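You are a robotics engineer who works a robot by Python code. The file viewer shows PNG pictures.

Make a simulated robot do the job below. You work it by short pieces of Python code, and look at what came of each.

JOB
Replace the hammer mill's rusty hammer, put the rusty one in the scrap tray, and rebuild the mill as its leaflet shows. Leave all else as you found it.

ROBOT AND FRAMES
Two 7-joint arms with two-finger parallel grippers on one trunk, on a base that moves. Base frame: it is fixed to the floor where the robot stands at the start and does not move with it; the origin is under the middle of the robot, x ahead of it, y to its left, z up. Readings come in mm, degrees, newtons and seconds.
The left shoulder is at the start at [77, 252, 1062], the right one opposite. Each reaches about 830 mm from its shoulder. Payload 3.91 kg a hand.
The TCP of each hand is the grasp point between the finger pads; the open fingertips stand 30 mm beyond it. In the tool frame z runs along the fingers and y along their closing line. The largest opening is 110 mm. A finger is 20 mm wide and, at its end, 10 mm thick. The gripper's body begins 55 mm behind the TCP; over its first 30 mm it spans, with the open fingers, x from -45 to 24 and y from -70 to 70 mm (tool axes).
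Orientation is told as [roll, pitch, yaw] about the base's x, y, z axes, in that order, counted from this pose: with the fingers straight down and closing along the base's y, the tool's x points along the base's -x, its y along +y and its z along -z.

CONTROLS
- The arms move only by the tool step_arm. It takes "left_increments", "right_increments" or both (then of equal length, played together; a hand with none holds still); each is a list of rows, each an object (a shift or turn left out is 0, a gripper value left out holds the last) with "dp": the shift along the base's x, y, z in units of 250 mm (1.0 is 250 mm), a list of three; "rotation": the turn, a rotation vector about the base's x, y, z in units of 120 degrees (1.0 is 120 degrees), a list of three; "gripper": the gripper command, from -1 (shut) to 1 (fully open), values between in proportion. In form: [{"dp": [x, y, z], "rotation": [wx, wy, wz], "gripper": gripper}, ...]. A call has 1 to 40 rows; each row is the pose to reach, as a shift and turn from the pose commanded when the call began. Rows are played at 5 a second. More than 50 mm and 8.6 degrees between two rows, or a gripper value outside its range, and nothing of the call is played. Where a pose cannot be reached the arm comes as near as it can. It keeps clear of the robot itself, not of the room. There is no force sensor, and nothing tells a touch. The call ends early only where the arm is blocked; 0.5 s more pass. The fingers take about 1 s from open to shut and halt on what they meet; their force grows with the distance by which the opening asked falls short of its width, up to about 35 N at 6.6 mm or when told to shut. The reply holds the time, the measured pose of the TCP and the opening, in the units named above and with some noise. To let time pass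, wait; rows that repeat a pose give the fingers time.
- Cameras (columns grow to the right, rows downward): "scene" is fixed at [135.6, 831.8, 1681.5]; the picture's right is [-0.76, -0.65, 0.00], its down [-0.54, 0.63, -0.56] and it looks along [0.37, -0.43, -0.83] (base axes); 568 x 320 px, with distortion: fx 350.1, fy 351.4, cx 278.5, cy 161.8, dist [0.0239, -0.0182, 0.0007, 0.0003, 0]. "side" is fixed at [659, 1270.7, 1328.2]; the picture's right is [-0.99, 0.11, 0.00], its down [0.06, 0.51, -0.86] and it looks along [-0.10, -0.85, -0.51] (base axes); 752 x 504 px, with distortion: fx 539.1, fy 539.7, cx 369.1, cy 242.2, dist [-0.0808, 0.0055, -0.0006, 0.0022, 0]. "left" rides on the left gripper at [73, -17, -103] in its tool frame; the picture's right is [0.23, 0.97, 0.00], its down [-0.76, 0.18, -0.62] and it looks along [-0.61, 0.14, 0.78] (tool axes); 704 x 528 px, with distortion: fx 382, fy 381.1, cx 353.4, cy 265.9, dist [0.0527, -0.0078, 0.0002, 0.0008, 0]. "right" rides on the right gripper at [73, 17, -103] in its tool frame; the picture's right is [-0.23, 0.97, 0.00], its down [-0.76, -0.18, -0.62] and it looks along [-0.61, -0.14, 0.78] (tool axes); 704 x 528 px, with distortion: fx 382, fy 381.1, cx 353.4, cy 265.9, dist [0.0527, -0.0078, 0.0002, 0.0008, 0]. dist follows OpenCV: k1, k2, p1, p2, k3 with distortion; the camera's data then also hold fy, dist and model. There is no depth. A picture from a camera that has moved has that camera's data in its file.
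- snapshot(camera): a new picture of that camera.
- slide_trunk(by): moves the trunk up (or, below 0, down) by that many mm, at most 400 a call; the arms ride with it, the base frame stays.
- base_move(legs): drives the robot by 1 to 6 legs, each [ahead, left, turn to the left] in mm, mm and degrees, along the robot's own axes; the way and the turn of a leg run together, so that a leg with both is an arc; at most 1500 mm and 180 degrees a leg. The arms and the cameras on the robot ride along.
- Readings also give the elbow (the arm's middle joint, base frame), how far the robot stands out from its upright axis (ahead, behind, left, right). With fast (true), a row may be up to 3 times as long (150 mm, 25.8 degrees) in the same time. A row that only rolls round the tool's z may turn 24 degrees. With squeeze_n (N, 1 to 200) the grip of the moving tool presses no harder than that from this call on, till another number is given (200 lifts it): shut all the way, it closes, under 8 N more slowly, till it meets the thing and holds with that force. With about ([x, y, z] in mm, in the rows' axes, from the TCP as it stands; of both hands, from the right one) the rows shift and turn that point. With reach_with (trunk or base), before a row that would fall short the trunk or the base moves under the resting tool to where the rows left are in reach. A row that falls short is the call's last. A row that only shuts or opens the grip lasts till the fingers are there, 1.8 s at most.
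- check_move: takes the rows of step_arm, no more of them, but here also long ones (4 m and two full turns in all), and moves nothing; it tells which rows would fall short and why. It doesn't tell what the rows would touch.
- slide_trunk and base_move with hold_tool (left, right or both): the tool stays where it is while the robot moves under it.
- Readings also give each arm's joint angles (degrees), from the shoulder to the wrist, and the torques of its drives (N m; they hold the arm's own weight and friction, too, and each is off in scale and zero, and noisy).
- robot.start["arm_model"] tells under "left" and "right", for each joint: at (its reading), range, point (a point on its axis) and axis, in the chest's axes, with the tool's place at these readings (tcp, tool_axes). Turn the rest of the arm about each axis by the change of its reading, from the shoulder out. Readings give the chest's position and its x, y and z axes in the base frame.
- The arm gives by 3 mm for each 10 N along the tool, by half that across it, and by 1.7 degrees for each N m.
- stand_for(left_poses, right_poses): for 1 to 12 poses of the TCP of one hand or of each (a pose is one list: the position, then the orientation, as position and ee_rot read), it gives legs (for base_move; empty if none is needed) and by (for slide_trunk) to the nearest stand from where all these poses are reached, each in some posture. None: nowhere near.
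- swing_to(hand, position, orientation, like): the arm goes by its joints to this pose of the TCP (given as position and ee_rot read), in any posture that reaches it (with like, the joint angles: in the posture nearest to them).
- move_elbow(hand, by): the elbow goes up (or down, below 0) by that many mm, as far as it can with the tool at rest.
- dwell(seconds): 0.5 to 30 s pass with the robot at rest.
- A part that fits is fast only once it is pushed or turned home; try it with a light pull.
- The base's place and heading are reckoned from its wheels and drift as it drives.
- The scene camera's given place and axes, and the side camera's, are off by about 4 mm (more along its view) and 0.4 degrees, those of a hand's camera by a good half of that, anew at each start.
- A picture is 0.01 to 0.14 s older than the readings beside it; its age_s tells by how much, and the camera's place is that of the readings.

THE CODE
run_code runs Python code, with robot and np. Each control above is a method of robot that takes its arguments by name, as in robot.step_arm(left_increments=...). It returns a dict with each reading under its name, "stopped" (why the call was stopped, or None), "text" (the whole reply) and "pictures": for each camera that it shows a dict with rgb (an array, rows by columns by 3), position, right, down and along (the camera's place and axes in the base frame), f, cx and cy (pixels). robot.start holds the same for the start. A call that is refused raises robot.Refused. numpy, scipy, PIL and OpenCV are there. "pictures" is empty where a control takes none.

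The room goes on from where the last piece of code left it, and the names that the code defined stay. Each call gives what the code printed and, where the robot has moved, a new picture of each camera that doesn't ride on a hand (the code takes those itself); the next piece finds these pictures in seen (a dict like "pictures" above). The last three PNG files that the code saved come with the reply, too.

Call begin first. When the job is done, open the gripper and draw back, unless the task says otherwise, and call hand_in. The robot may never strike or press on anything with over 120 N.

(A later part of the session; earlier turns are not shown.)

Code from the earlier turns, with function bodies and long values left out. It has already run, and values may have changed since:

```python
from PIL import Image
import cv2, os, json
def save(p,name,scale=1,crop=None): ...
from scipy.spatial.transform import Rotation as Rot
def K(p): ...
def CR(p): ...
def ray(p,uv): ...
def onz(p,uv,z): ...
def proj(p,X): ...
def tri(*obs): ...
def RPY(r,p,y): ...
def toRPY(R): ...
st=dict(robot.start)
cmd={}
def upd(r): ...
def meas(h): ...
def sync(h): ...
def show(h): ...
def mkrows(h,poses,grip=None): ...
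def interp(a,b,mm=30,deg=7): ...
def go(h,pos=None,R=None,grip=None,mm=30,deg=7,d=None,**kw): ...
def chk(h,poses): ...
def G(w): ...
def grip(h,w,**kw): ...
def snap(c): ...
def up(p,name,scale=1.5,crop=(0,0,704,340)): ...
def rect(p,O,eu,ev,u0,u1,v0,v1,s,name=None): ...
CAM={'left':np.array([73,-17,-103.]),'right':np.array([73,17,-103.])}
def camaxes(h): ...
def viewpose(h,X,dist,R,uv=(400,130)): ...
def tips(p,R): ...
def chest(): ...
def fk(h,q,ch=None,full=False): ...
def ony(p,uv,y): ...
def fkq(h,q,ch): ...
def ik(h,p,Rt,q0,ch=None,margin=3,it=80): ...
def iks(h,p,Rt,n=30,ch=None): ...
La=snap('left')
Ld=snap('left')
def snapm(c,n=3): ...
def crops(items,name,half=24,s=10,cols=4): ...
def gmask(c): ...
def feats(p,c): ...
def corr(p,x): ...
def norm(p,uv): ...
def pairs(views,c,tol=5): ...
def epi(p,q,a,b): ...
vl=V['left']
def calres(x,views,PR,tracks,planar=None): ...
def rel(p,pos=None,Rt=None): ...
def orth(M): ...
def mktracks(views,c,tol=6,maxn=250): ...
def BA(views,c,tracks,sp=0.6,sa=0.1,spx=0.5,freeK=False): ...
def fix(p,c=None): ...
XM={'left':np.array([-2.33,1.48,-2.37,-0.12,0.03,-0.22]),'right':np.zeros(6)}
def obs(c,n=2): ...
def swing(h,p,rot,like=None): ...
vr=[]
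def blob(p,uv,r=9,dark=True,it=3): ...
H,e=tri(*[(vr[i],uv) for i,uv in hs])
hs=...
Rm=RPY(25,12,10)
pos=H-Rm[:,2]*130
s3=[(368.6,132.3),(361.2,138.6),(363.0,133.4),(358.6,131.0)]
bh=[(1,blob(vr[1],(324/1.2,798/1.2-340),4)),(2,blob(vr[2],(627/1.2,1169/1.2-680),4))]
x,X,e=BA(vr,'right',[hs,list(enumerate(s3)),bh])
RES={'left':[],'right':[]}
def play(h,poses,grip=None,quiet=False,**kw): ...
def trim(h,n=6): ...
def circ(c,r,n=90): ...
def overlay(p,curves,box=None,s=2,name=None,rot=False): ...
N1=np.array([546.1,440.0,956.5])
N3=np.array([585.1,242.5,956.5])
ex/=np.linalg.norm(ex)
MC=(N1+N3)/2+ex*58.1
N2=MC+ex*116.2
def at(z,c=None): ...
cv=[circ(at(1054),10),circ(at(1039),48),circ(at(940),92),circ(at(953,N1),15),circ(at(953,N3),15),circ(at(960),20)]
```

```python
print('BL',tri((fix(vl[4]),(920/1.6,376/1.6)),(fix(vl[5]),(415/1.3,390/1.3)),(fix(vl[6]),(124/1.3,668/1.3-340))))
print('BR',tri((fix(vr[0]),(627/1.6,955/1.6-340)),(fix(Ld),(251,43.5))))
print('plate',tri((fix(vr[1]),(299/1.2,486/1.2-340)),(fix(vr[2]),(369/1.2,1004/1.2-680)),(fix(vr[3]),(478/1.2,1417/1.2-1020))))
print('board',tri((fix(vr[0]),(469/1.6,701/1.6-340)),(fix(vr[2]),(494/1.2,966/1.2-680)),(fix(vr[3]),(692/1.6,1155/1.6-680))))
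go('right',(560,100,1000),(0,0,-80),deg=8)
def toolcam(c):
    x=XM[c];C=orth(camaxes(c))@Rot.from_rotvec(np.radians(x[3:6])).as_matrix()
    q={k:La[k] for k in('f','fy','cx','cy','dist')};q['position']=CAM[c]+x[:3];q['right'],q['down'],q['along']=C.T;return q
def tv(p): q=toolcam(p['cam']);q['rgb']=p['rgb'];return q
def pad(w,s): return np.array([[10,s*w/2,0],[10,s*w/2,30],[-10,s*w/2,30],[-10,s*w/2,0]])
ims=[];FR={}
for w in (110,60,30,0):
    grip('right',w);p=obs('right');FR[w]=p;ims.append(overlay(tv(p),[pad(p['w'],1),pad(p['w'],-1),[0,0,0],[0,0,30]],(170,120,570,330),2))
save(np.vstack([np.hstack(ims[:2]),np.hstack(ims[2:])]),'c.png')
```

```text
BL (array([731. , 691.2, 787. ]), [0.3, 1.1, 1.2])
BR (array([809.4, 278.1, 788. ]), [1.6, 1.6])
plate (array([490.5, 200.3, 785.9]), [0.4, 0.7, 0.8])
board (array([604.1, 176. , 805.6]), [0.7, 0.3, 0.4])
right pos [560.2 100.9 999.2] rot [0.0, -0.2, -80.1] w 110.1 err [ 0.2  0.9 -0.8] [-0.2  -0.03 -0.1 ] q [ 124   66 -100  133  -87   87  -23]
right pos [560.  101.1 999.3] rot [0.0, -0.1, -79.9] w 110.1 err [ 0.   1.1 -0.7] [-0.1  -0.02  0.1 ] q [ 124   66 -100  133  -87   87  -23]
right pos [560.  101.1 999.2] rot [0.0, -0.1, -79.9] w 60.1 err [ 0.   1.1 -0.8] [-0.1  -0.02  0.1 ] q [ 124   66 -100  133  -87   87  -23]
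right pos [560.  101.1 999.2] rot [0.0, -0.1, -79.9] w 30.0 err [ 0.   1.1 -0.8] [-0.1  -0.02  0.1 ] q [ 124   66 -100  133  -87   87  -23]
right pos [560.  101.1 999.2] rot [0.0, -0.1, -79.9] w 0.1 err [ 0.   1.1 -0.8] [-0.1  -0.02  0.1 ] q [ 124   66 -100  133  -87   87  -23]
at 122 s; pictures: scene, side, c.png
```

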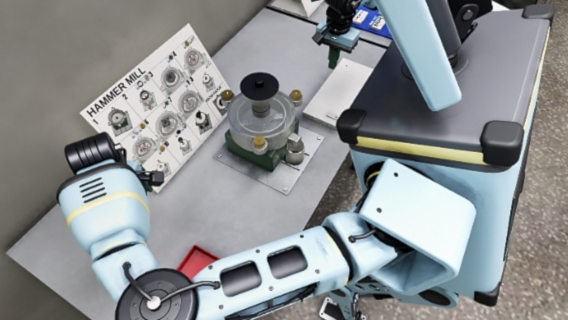

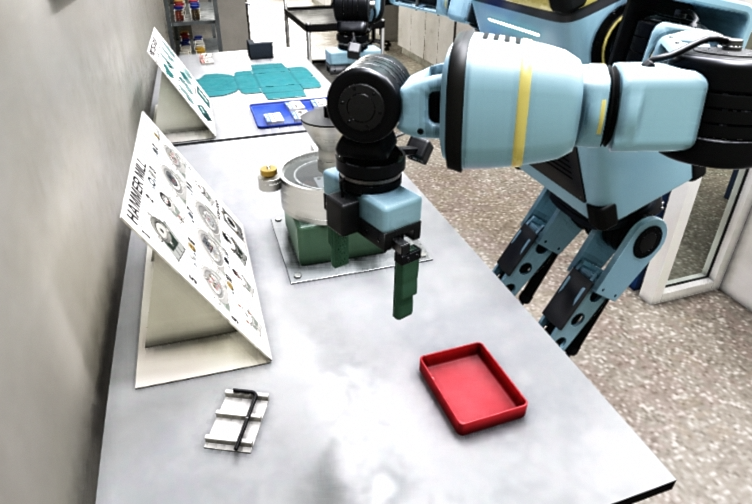

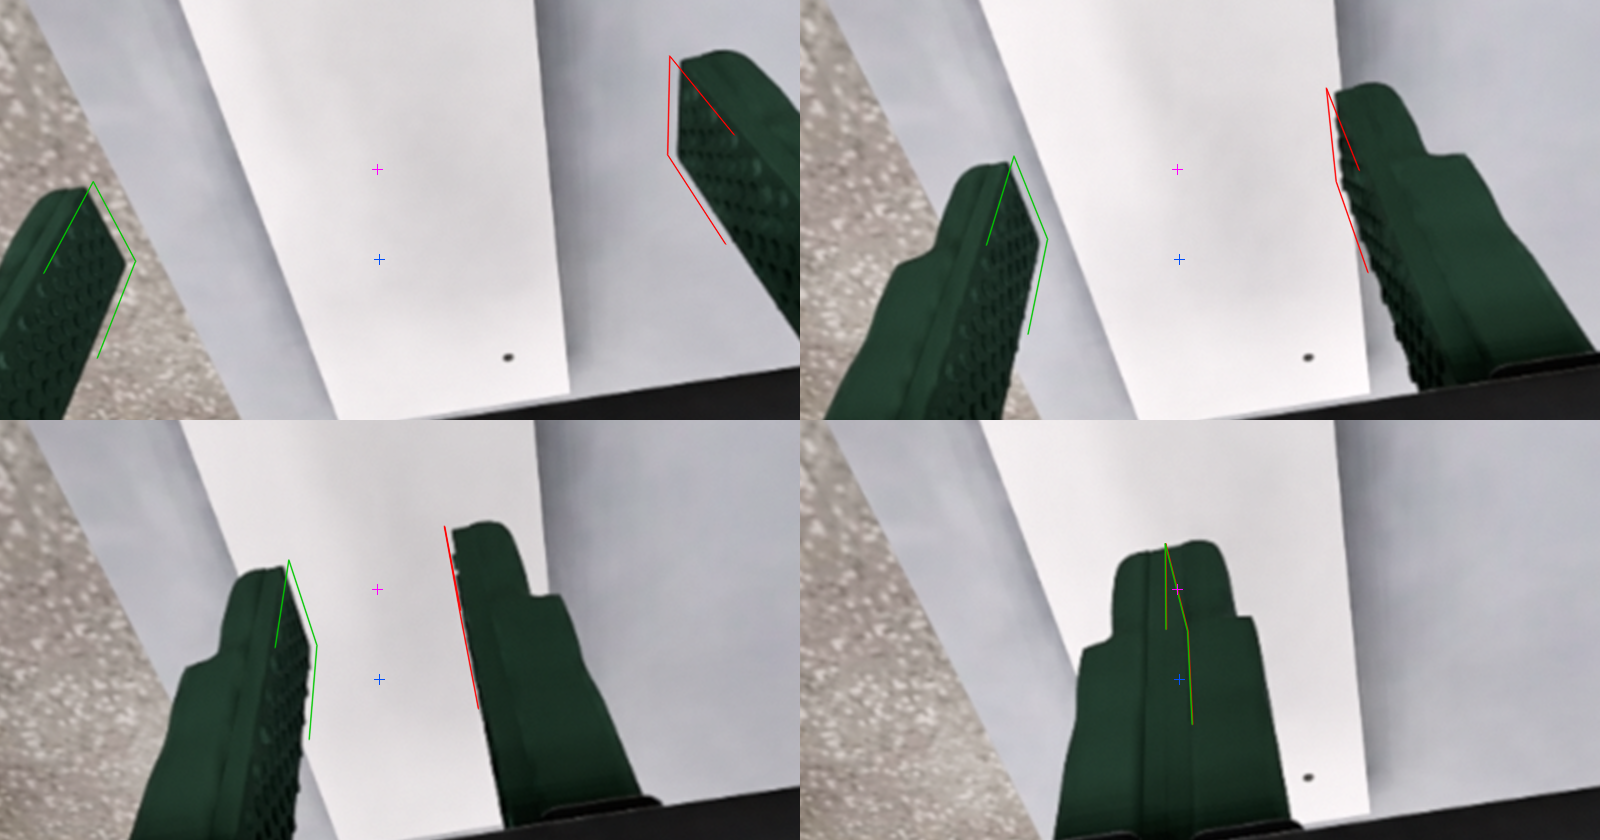

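```python
B0=np.array([151.1,305.,0]);TH=np.radians(10.7)
def T(a,b,z): return B0+np.array([a*np.cos(TH)-b*np.sin(TH),a*np.sin(TH)+b*np.cos(TH),z])
def iT(p): d=np.array(p)-B0;return np.array([d[0]*np.cos(TH)+d[1]*np.sin(TH),-d[0]*np.sin(TH)+d[1]*np.cos(TH),d[2]])
grip('right',60)
go('left',(600,700,1110),(0,0,11))
go('left',at(1110),(0,0,11))
trim('left',4)
go('left',at(1095))
ims=[];FL={}
for w in (110,50):
    grip('left',w);p=obs('left');FL[w]=p;ims.append(overlay(tv(p),[pad(p['w'],1),pad(p['w'],-1),[0,0,0],[0,0,30]],(130,100,530,330),2))
im=overlay(fix(p),[circ(at(1053),10),circ(at(1037),10),circ(at(1036),51)],(130,60,530,330),4)
save(np.vstack([np.hstack(ims),im]),'c.png')
```

```text
right pos [560.  101.1 999.2] rot [0.0, -0.1, -79.9] w 60.2 err [ 0.   1.1 -0.8] [-0.1  -0.02  0.1 ] q [ 124   66 -100  133  -87   87  -23]
left pos [ 599.8  701.9 1109.8] rot [-0.2, -0.3, 10.8] w 110.0 err [-0.2  1.9 -0.2] [-0.14 -0.33 -0.2 ] q [ 129   51  -92   94  -79  100 -136]
left pos [ 621.3  351.6 1109.9] rot [-0.1, -0.3, 10.9] w 110.0 err [-1.3  -0.91 -0.1 ] [-0.04 -0.31 -0.1 ] q [ 127    5  -87   81  -77   96 -102]
trim [-0.75  0.5  -0.15 -0.09 -0.32 -0.15]
left pos [ 623.4  353.6 1095.2] rot [-0.2, -0.3, 10.8] w 110.0 err [0.8  1.09 0.2 ] [-0.05 -0.01 -0.05] q [ 125    5  -88   82  -78   95 -102]
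left pos [ 622.   353.1 1094.7] rot [-0.2, -0.3, 10.8] w 110.0 err [-0.6   0.59 -0.3 ] [-0.05 -0.01 -0.05] q [ 125    5  -88   82  -78   95 -102]
left pos [ 622.1  353.  1094.8] rot [-0.2, -0.3, 10.8] w 49.5 err [-0.5   0.49 -0.2 ] [-0.05 -0.01 -0.05] q [ 125    5  -88   82  -78   95 -102]
at 132 s; pictures: scene, side, c.png
```

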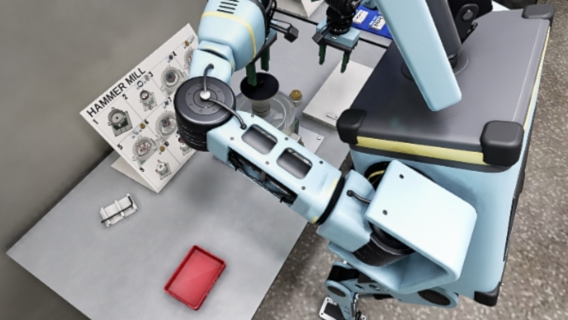

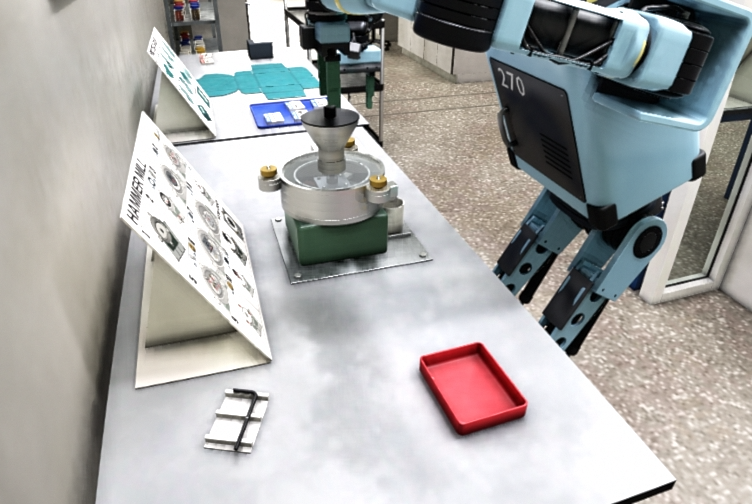

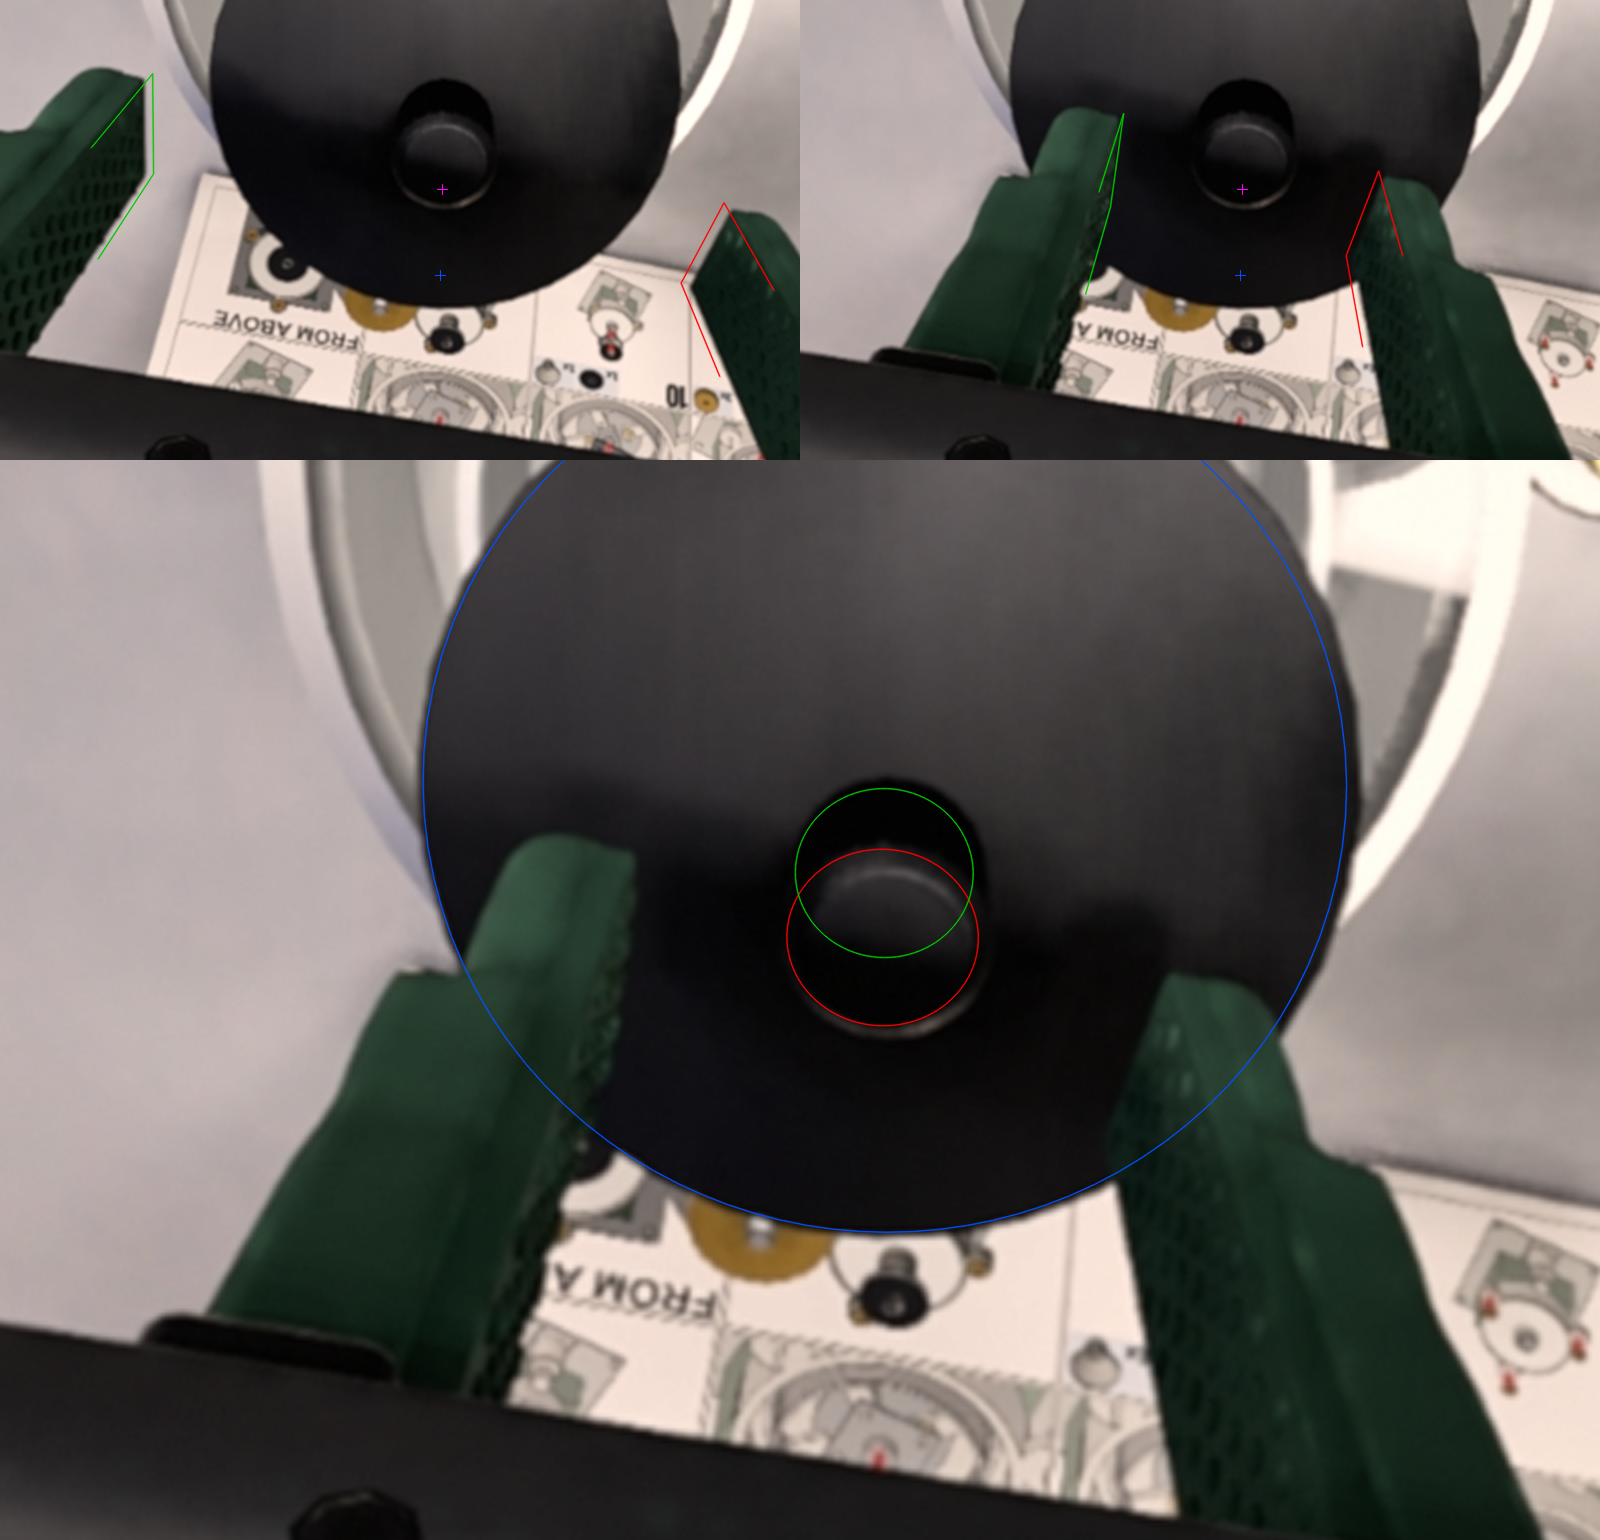

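```python
go('left',at(1070)+(0,0.3,0),mm=10)
grip('left',0,squeeze_n=20)
CAP_ON=cmd['left']
go('left',d=(0,0,10),mm=4);go('left',d=(0,0,40),mm=15)
p=obs('left');save(p['rgb'][:340],'l.png',1.5)
r=robot.snapshot(camera='side')['pictures']['side'];save(r,'s.png',5,(250,40,420,230))
```

```text
left pos [ 623.9  353.1 1070.3] rot [-0.2, -0.3, 10.8] w 49.5 err [1.3  0.29 0.3 ] [-0.05 -0.01 -0.05] q [ 125    5  -93   83  -77   89 -102]
left pos [ 624.   353.2 1070.1] rot [-0.2, -0.3, 10.8] w 21.0 err [1.4  0.39 0.1 ] [-0.05 -0.01 -0.05] q [ 125    5  -93   83  -77   89 -102]
left pos [ 623.4  353.2 1081.4] rot [-0.2, -0.3, 10.8] w 21.0 err [0.8  0.39 1.4 ] [-0.05 -0.01 -0.05] q [ 126    5  -93   83  -76   90 -103]
left pos [ 624.3  353.1 1120.1] rot [-0.2, -0.3, 10.8] w 21.0 err [1.7  0.29 0.1 ] [-0.05 -0.01 -0.05] q [ 129    4  -90   80  -74   94 -104]
at 137 s; pictures: scene, side, l.png, s.png
```

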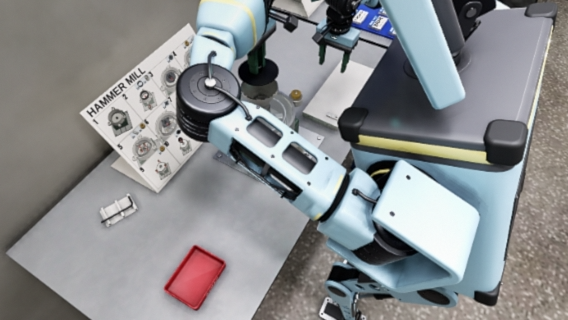

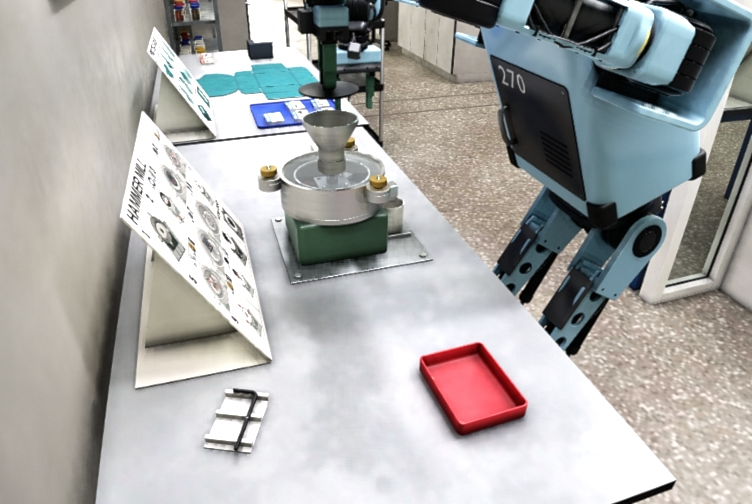

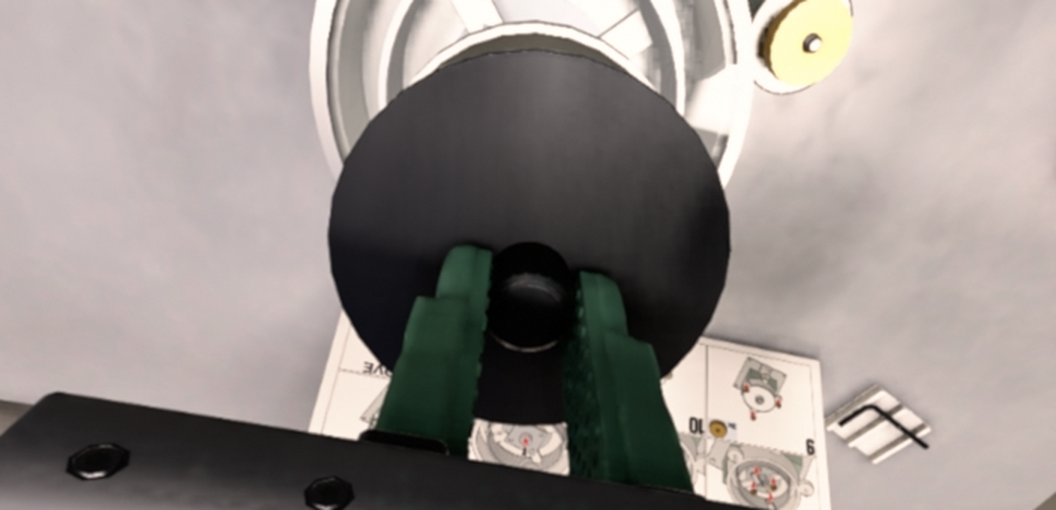

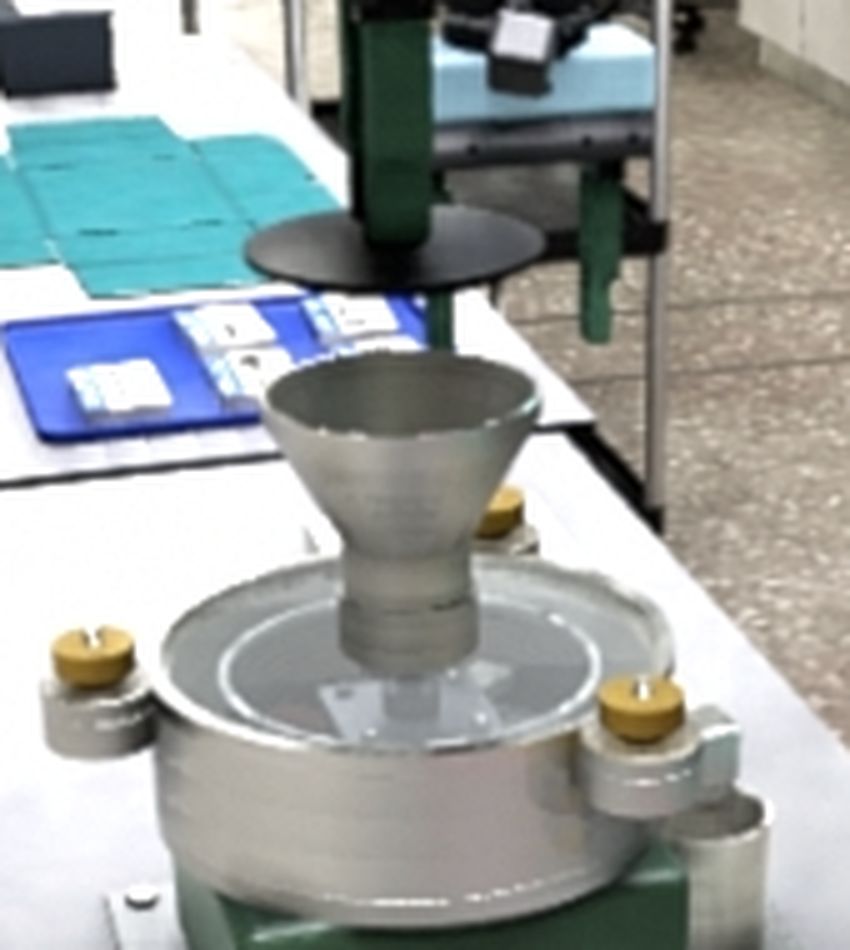

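```python
def touchdown(h,zmin,step=1.0,thr=1.6,base=None,verbose=True):
    if base is None: base=np.mean(RES[h][-4:],0)[2] if RES[h] else 0
    log=[];n0=len(RES[h]);hit=False
    while cmd[h][0][2]-step>=zmin-1e-6:
        if not go(h,d=(0,0,-step),quiet=True): break
        e=RES[h][-1][2]-base;log.append((round(cmd[h][0][2],1),round(e,1)))
        if len(log)>1 and log[-1][1]>thr and log[-2][1]>thr-step*0.9: hit=True;break
    del RES[h][n0:]
    if verbose: print('touch',hit,[(float(a),float(b)) for a,b in log])
    return hit
CAP_P=T(370,215,0)
go('left',at(1120,CAP_P));go('left',at(900,CAP_P));go('left',at(845,CAP_P),mm=15)
r=snap('side');save(r,'s.png',6,(360,220,500,340))
touchdown('left',815,1.5)
r=snap('side');save(r,'s2.png',6,(360,220,500,340))
```

```text
left pos [ 476.8  583.4 1118.9] rot [0.0, -0.3, 10.8] w 21.0 err [ 2.05 -1.56 -1.1 ] [ 0.15  0.03 -0.05] q [ 128   52  -84  126  -71   99 -105]
left pos [475.3 585.5 900.5] rot [-0.1, -0.4, 10.8] w 21.0 err [0.55 0.54 0.5 ] [ 0.07 -0.09 -0.05] q [ 110   53 -105  129 -102   78 -102]
left pos [475.  586.3 844.7] rot [-0.1, -0.4, 10.8] w 21.0 err [ 0.25  1.34 -0.3 ] [ 0.07 -0.09 -0.05] q [ 103   51 -108  125 -110   73 -103]
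touch True [(843.5, 0.8), (842.0, -0.9), (840.5, -0.5), (839.0, 0.7), (837.5, 0.3), (836.0, -0.4), (834.5, 1.4), (833.0, -0.3), (831.5, 0.5), (830.0, -0.5), (828.5, -1.0), (827.0, 0.1), (825.5, 0.3), (824.0, -0.4), (822.5, -0.0), (821.0, 1.3), (819.5, 2.7)]
at 152 s; pictures: scene, side, s.png, s2.png
```

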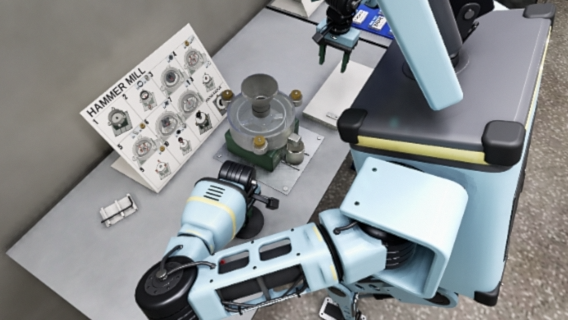

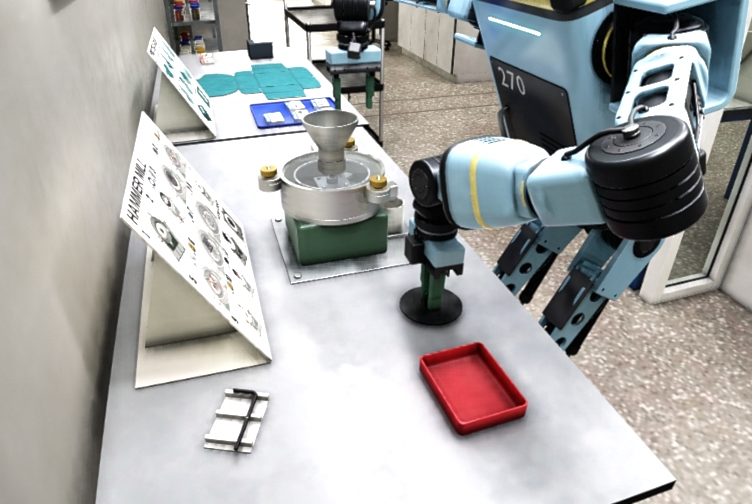

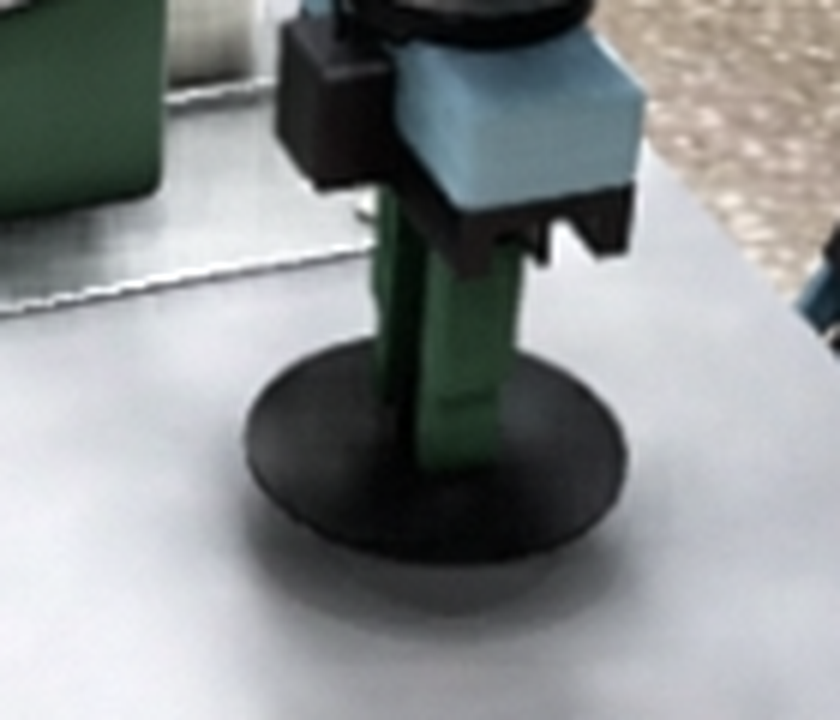

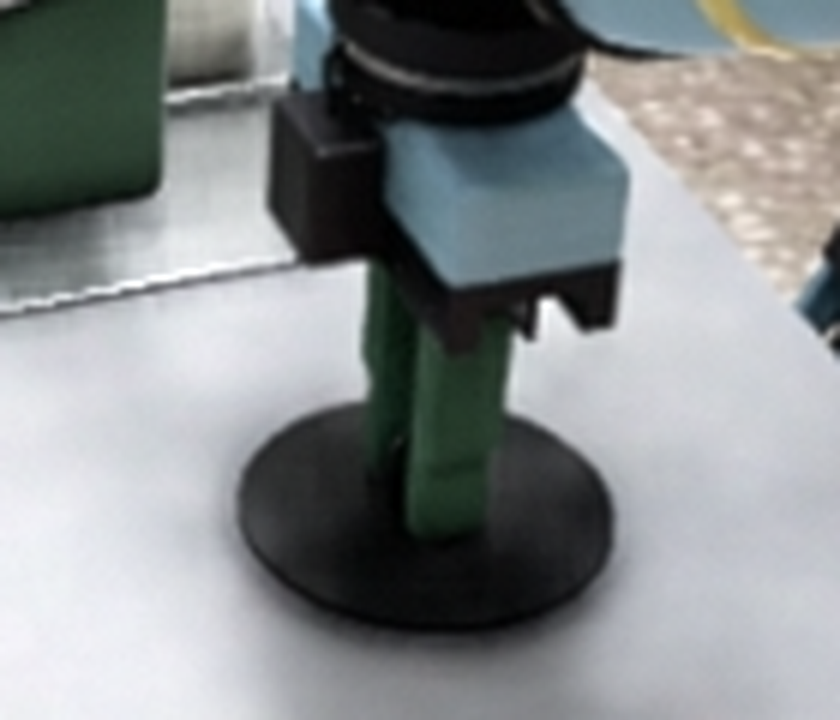

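```python
go('left',at(822,CAP_P));grip('left',50);CAP_OFF=cmd['left']
go('left',d=(0,0,60),mm=15);capv=obs('left')
go('left',at(1110,CAP_P),grip=1);go('left',at(1110));go('left',at(1080))
p=obs('left');hop1=p
overlay(fix(p),[circ(at(1033),48),circ(at(1033),45),circ(at(985),21)],(130,30,560,330),3,'c.png');
```

```text
left pos [476.7 584.2 822.1] rot [-0.1, -0.3, 10.8] w 21.0 err [ 1.95 -0.76  0.1 ] [ 0.05  0.01 -0.05] q [ 100   50 -108  122 -113   71 -103]
left pos [476.7 584.1 822. ] rot [-0.1, -0.3, 10.8] w 50.0 err [ 1.95 -0.86  0.  ] [ 0.05  0.01 -0.05] q [ 100   50 -108  122 -113   71 -103]
left pos [475.9 586.2 881.6] rot [-0.1, -0.3, 10.8] w 50.0 err [ 1.15  1.24 -0.4 ] [ 0.05  0.01 -0.05] q [ 107   52 -106  127 -105   76 -103]
left pos [ 475.2  585.  1110.9] rot [-0.4, -0.1, 10.8] w 109.9 err [0.45 0.04 0.9 ] [-0.28  0.15 -0.05] q [ 133   53  -89  126  -70   96 -106]
left pos [ 623.7  353.7 1108.8] rot [-0.4, 0.0, 10.8] w 109.9 err [ 1.1   1.19 -1.2 ] [-0.3   0.25 -0.05] q [ 128    5  -89   81  -75   94 -104]
left pos [ 623.3  353.7 1080.1] rot [-0.4, -0.2, 10.8] w 109.9 err [0.7  1.19 0.1 ] [-0.26  0.05 -0.05] q [ 126    5  -93   83  -76   90 -103]
at 160 s; pictures: scene, side, c.png
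```

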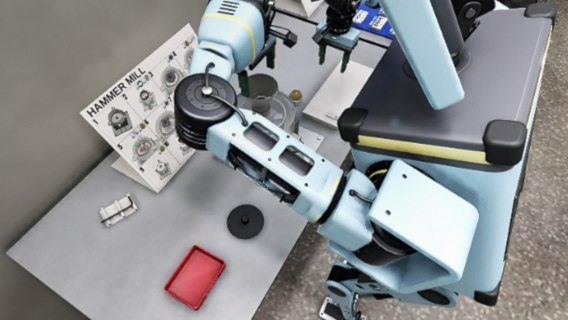

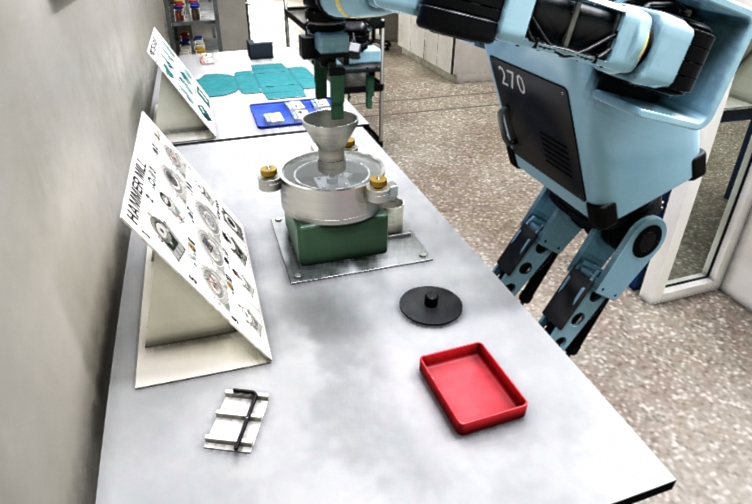

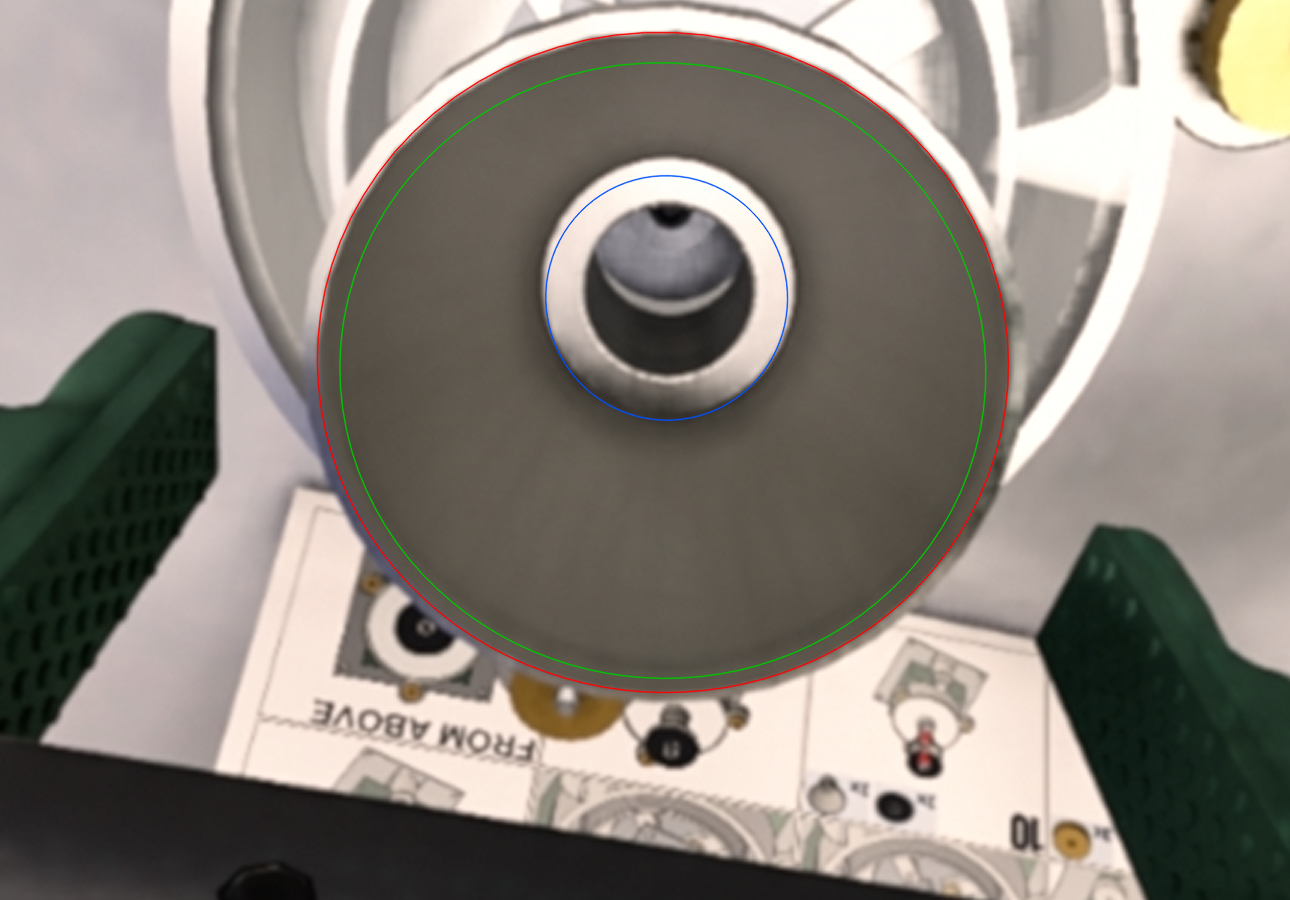

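```python
trim('left',5)
go('left',at(1042)+(0,0.5,0),mm=10)
grip('left',0,squeeze_n=25);HOP_ON=cmd['left'];hop2=obs('left')
go('left',d=(0,0,5),mm=2.5);go('left',d=(0,0,10),mm=3);go('left',d=(0,0,35),mm=10)
hop3=obs('left');save(np.vstack([hop2['rgb'][:340],hop3['rgb'][:340]]),'l.png',1.5)
r=snap('side');save(r,'s.png',5,(250,40,420,230))
```

```text
trim [ 1.07  0.56 -0.12 -0.15  0.09 -0.05]
left pos [ 622.6  352.5 1042.9] rot [-0.4, -0.2, 10.8] w 109.9 err [ 0.   -0.51  0.9 ] [-0.11 -0.04 -0.  ] q [ 123    5  -95   84  -79   87 -102]
left pos [ 622.5  352.4 1042.8] rot [-0.4, -0.2, 10.8] w 101.6 err [-0.1  -0.61  0.8 ] [-0.11 -0.04 -0.  ] q [ 123    5  -95   84  -79   87 -102]
left pos [ 621.   352.2 1047.2] rot [-0.4, -0.3, 10.8] w 101.6 err [-1.6  -0.81  0.2 ] [-0.1  -0.14 -0.  ] q [ 123    5  -94   84  -79   87 -102]
left pos [ 622.2  352.6 1057.4] rot [-0.4, -0.3, 10.8] w 101.6 err [-0.4  -0.41  0.4 ] [-0.1  -0.14 -0.  ] q [ 124    6  -94   84  -78   88 -102]
left pos [ 622.4  352.9 1092.1] rot [-0.4, -0.2, 10.8] w 101.6 err [-0.2  -0.11  0.1 ] [-0.11 -0.04 -0.  ] q [ 127    5  -91   82  -76   92 -103]
at 167 s; pictures: scene, side, l.png, s.png
```

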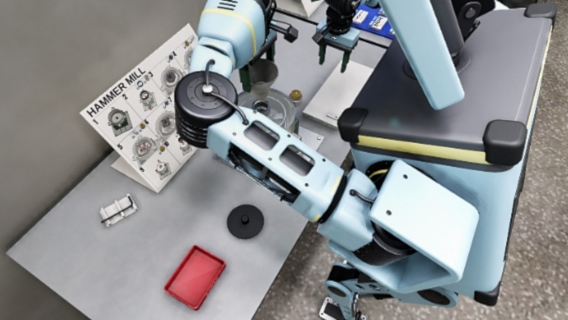

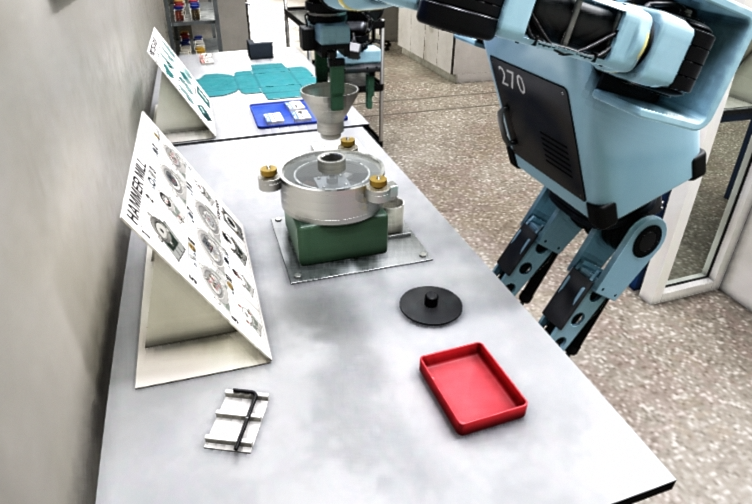

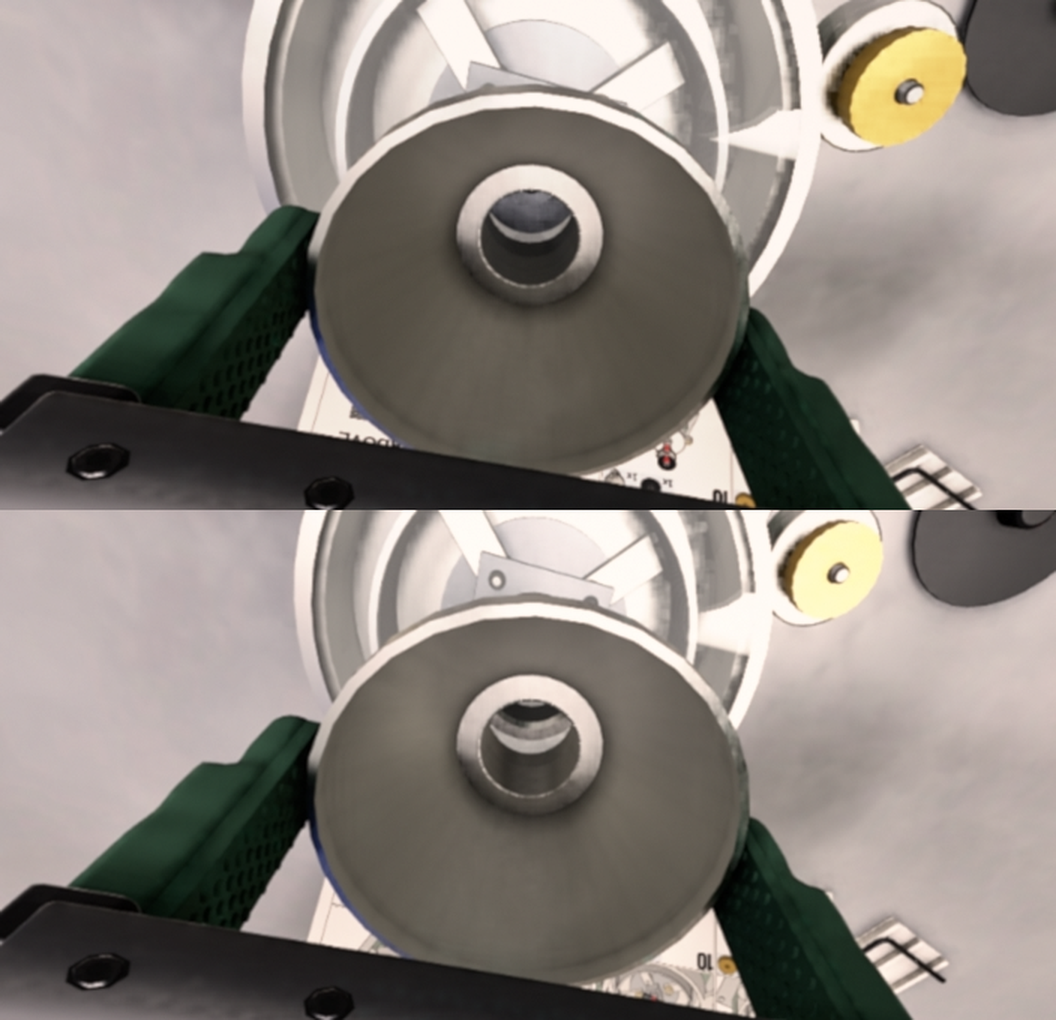

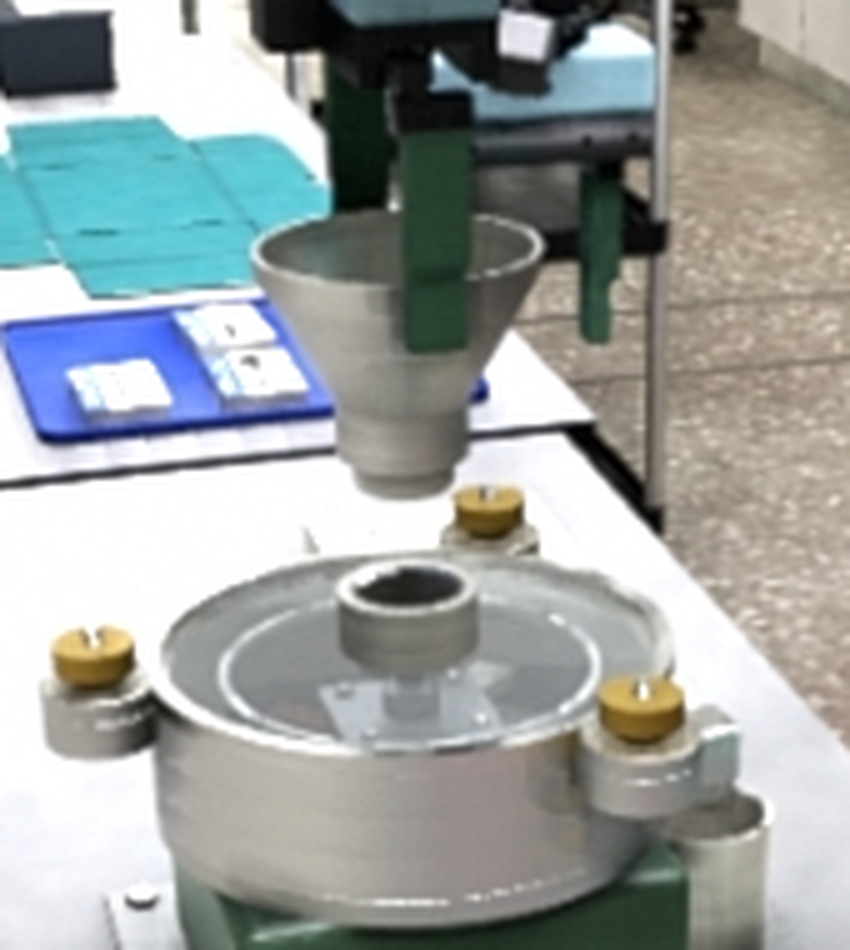

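```python
HOP_P=T(510,210,0)
go('left',at(1092,HOP_P),mm=25);go('left',at(920,HOP_P),mm=25);go('left',at(892,HOP_P),mm=10)
touchdown('left',860,1.5)
p=obs('left');save(np.vstack([hop3['rgb'][:340],p['rgb'][:340]]),'l.png',1.2)
```

```text
left pos [ 612.2  604.5 1092.7] rot [-0.4, -0.3, 10.8] w 101.6 err [-1.04 -1.54  0.7 ] [-0.1  -0.14 -0.  ] q [ 129   41  -93   97  -77   95 -124]
left pos [612.7 605.6 917.9] rot [-0.4, -0.3, 10.8] w 101.6 err [-0.54 -0.44 -2.1 ] [-0.1  -0.14 -0.  ] q [ 112   41 -102   98  -92   78 -122]
left pos [613.1 605.  891.7] rot [-0.4, -0.2, 10.8] w 101.6 err [-0.14 -1.04 -0.3 ] [-0.11 -0.04 -0.  ] q [ 110   40 -103   97  -94   76 -123]
touch True [(890.5, -0.3), (889.0, 0.9), (887.5, 0.0), (886.0, 0.1), (884.5, 0.7), (883.0, 0.5), (881.5, 1.1), (880.0, 2.5)]
at 176 s; pictures: scene, side, l.png
```

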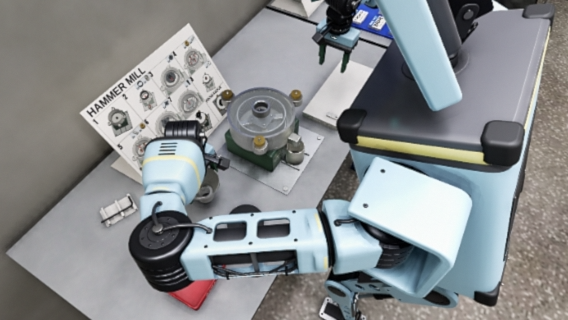

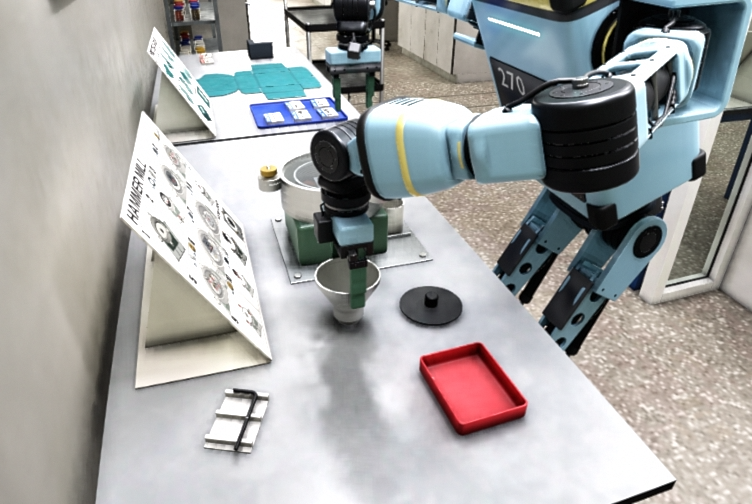

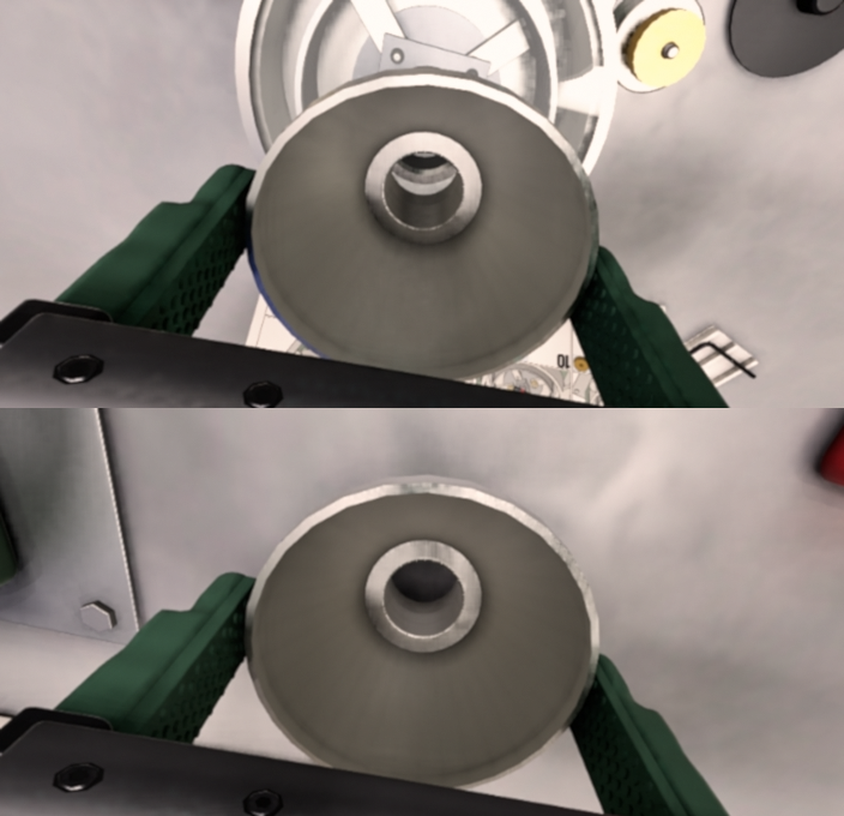

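```python
go('left',at(882,HOP_P));grip('left',110);HOP_OFF=cmd['left'];hop4=obs('left')
go('left',d=(0,0,60),mm=10);hop5=obs('left')
go('left',T(480,400,1050),(0,0,30))
go('right',(580,200,1060),(0,0,-80))
go('right',at(1030)+(0,-10,0),(0,0,-80),grip=1)
m1=obs('right');save(m1['rgb'][:340],'r.png',2)
```

```text
left pos [612.8 604.6 882.6] rot [-0.4, -0.2, 10.8] w 101.6 err [-0.44 -1.44  0.6 ] [-0.11 -0.04 -0.  ] q [ 109   40 -103   96  -95   75 -123]
left pos [613.7 605.6 882.2] rot [-0.4, -0.2, 10.8] w 109.9 err [ 0.46 -0.44  0.2 ] [-0.11 -0.04 -0.  ] q [ 109   40 -103   96  -94   75 -123]
left pos [612.1 603.6 942.5] rot [-0.4, -0.3, 10.8] w 109.9 err [-1.14 -2.44  0.5 ] [-0.1  -0.14 -0.  ] q [ 114   41 -100   99  -90   81 -122]
left pos [ 548.   786.  1051.3] rot [-0.1, 0.1, 30.4] w 109.9 err [-0.49 -1.17  1.3 ] [-0.14  0.04  0.4 ] q [ 125   66  -96  100  -84   95 -126]
right pos [ 580.1  199.6 1059.8] rot [-0.1, -0.1, -79.9] w 60.2 err [ 0.1 -0.4 -0.2] [-0.12  0.08  0.1 ] q [130  46 -98 122 -77  88 -14]
right pos [ 622.4  342.2 1029.2] rot [-0.1, -0.1, -80.0] w 109.9 err [-0.2  -0.31 -0.8 ] [-0.12  0.08 -0.  ] q [ 125   20 -100   98  -78   84  -13]
at 185 s; pictures: scene, side, r.png
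```

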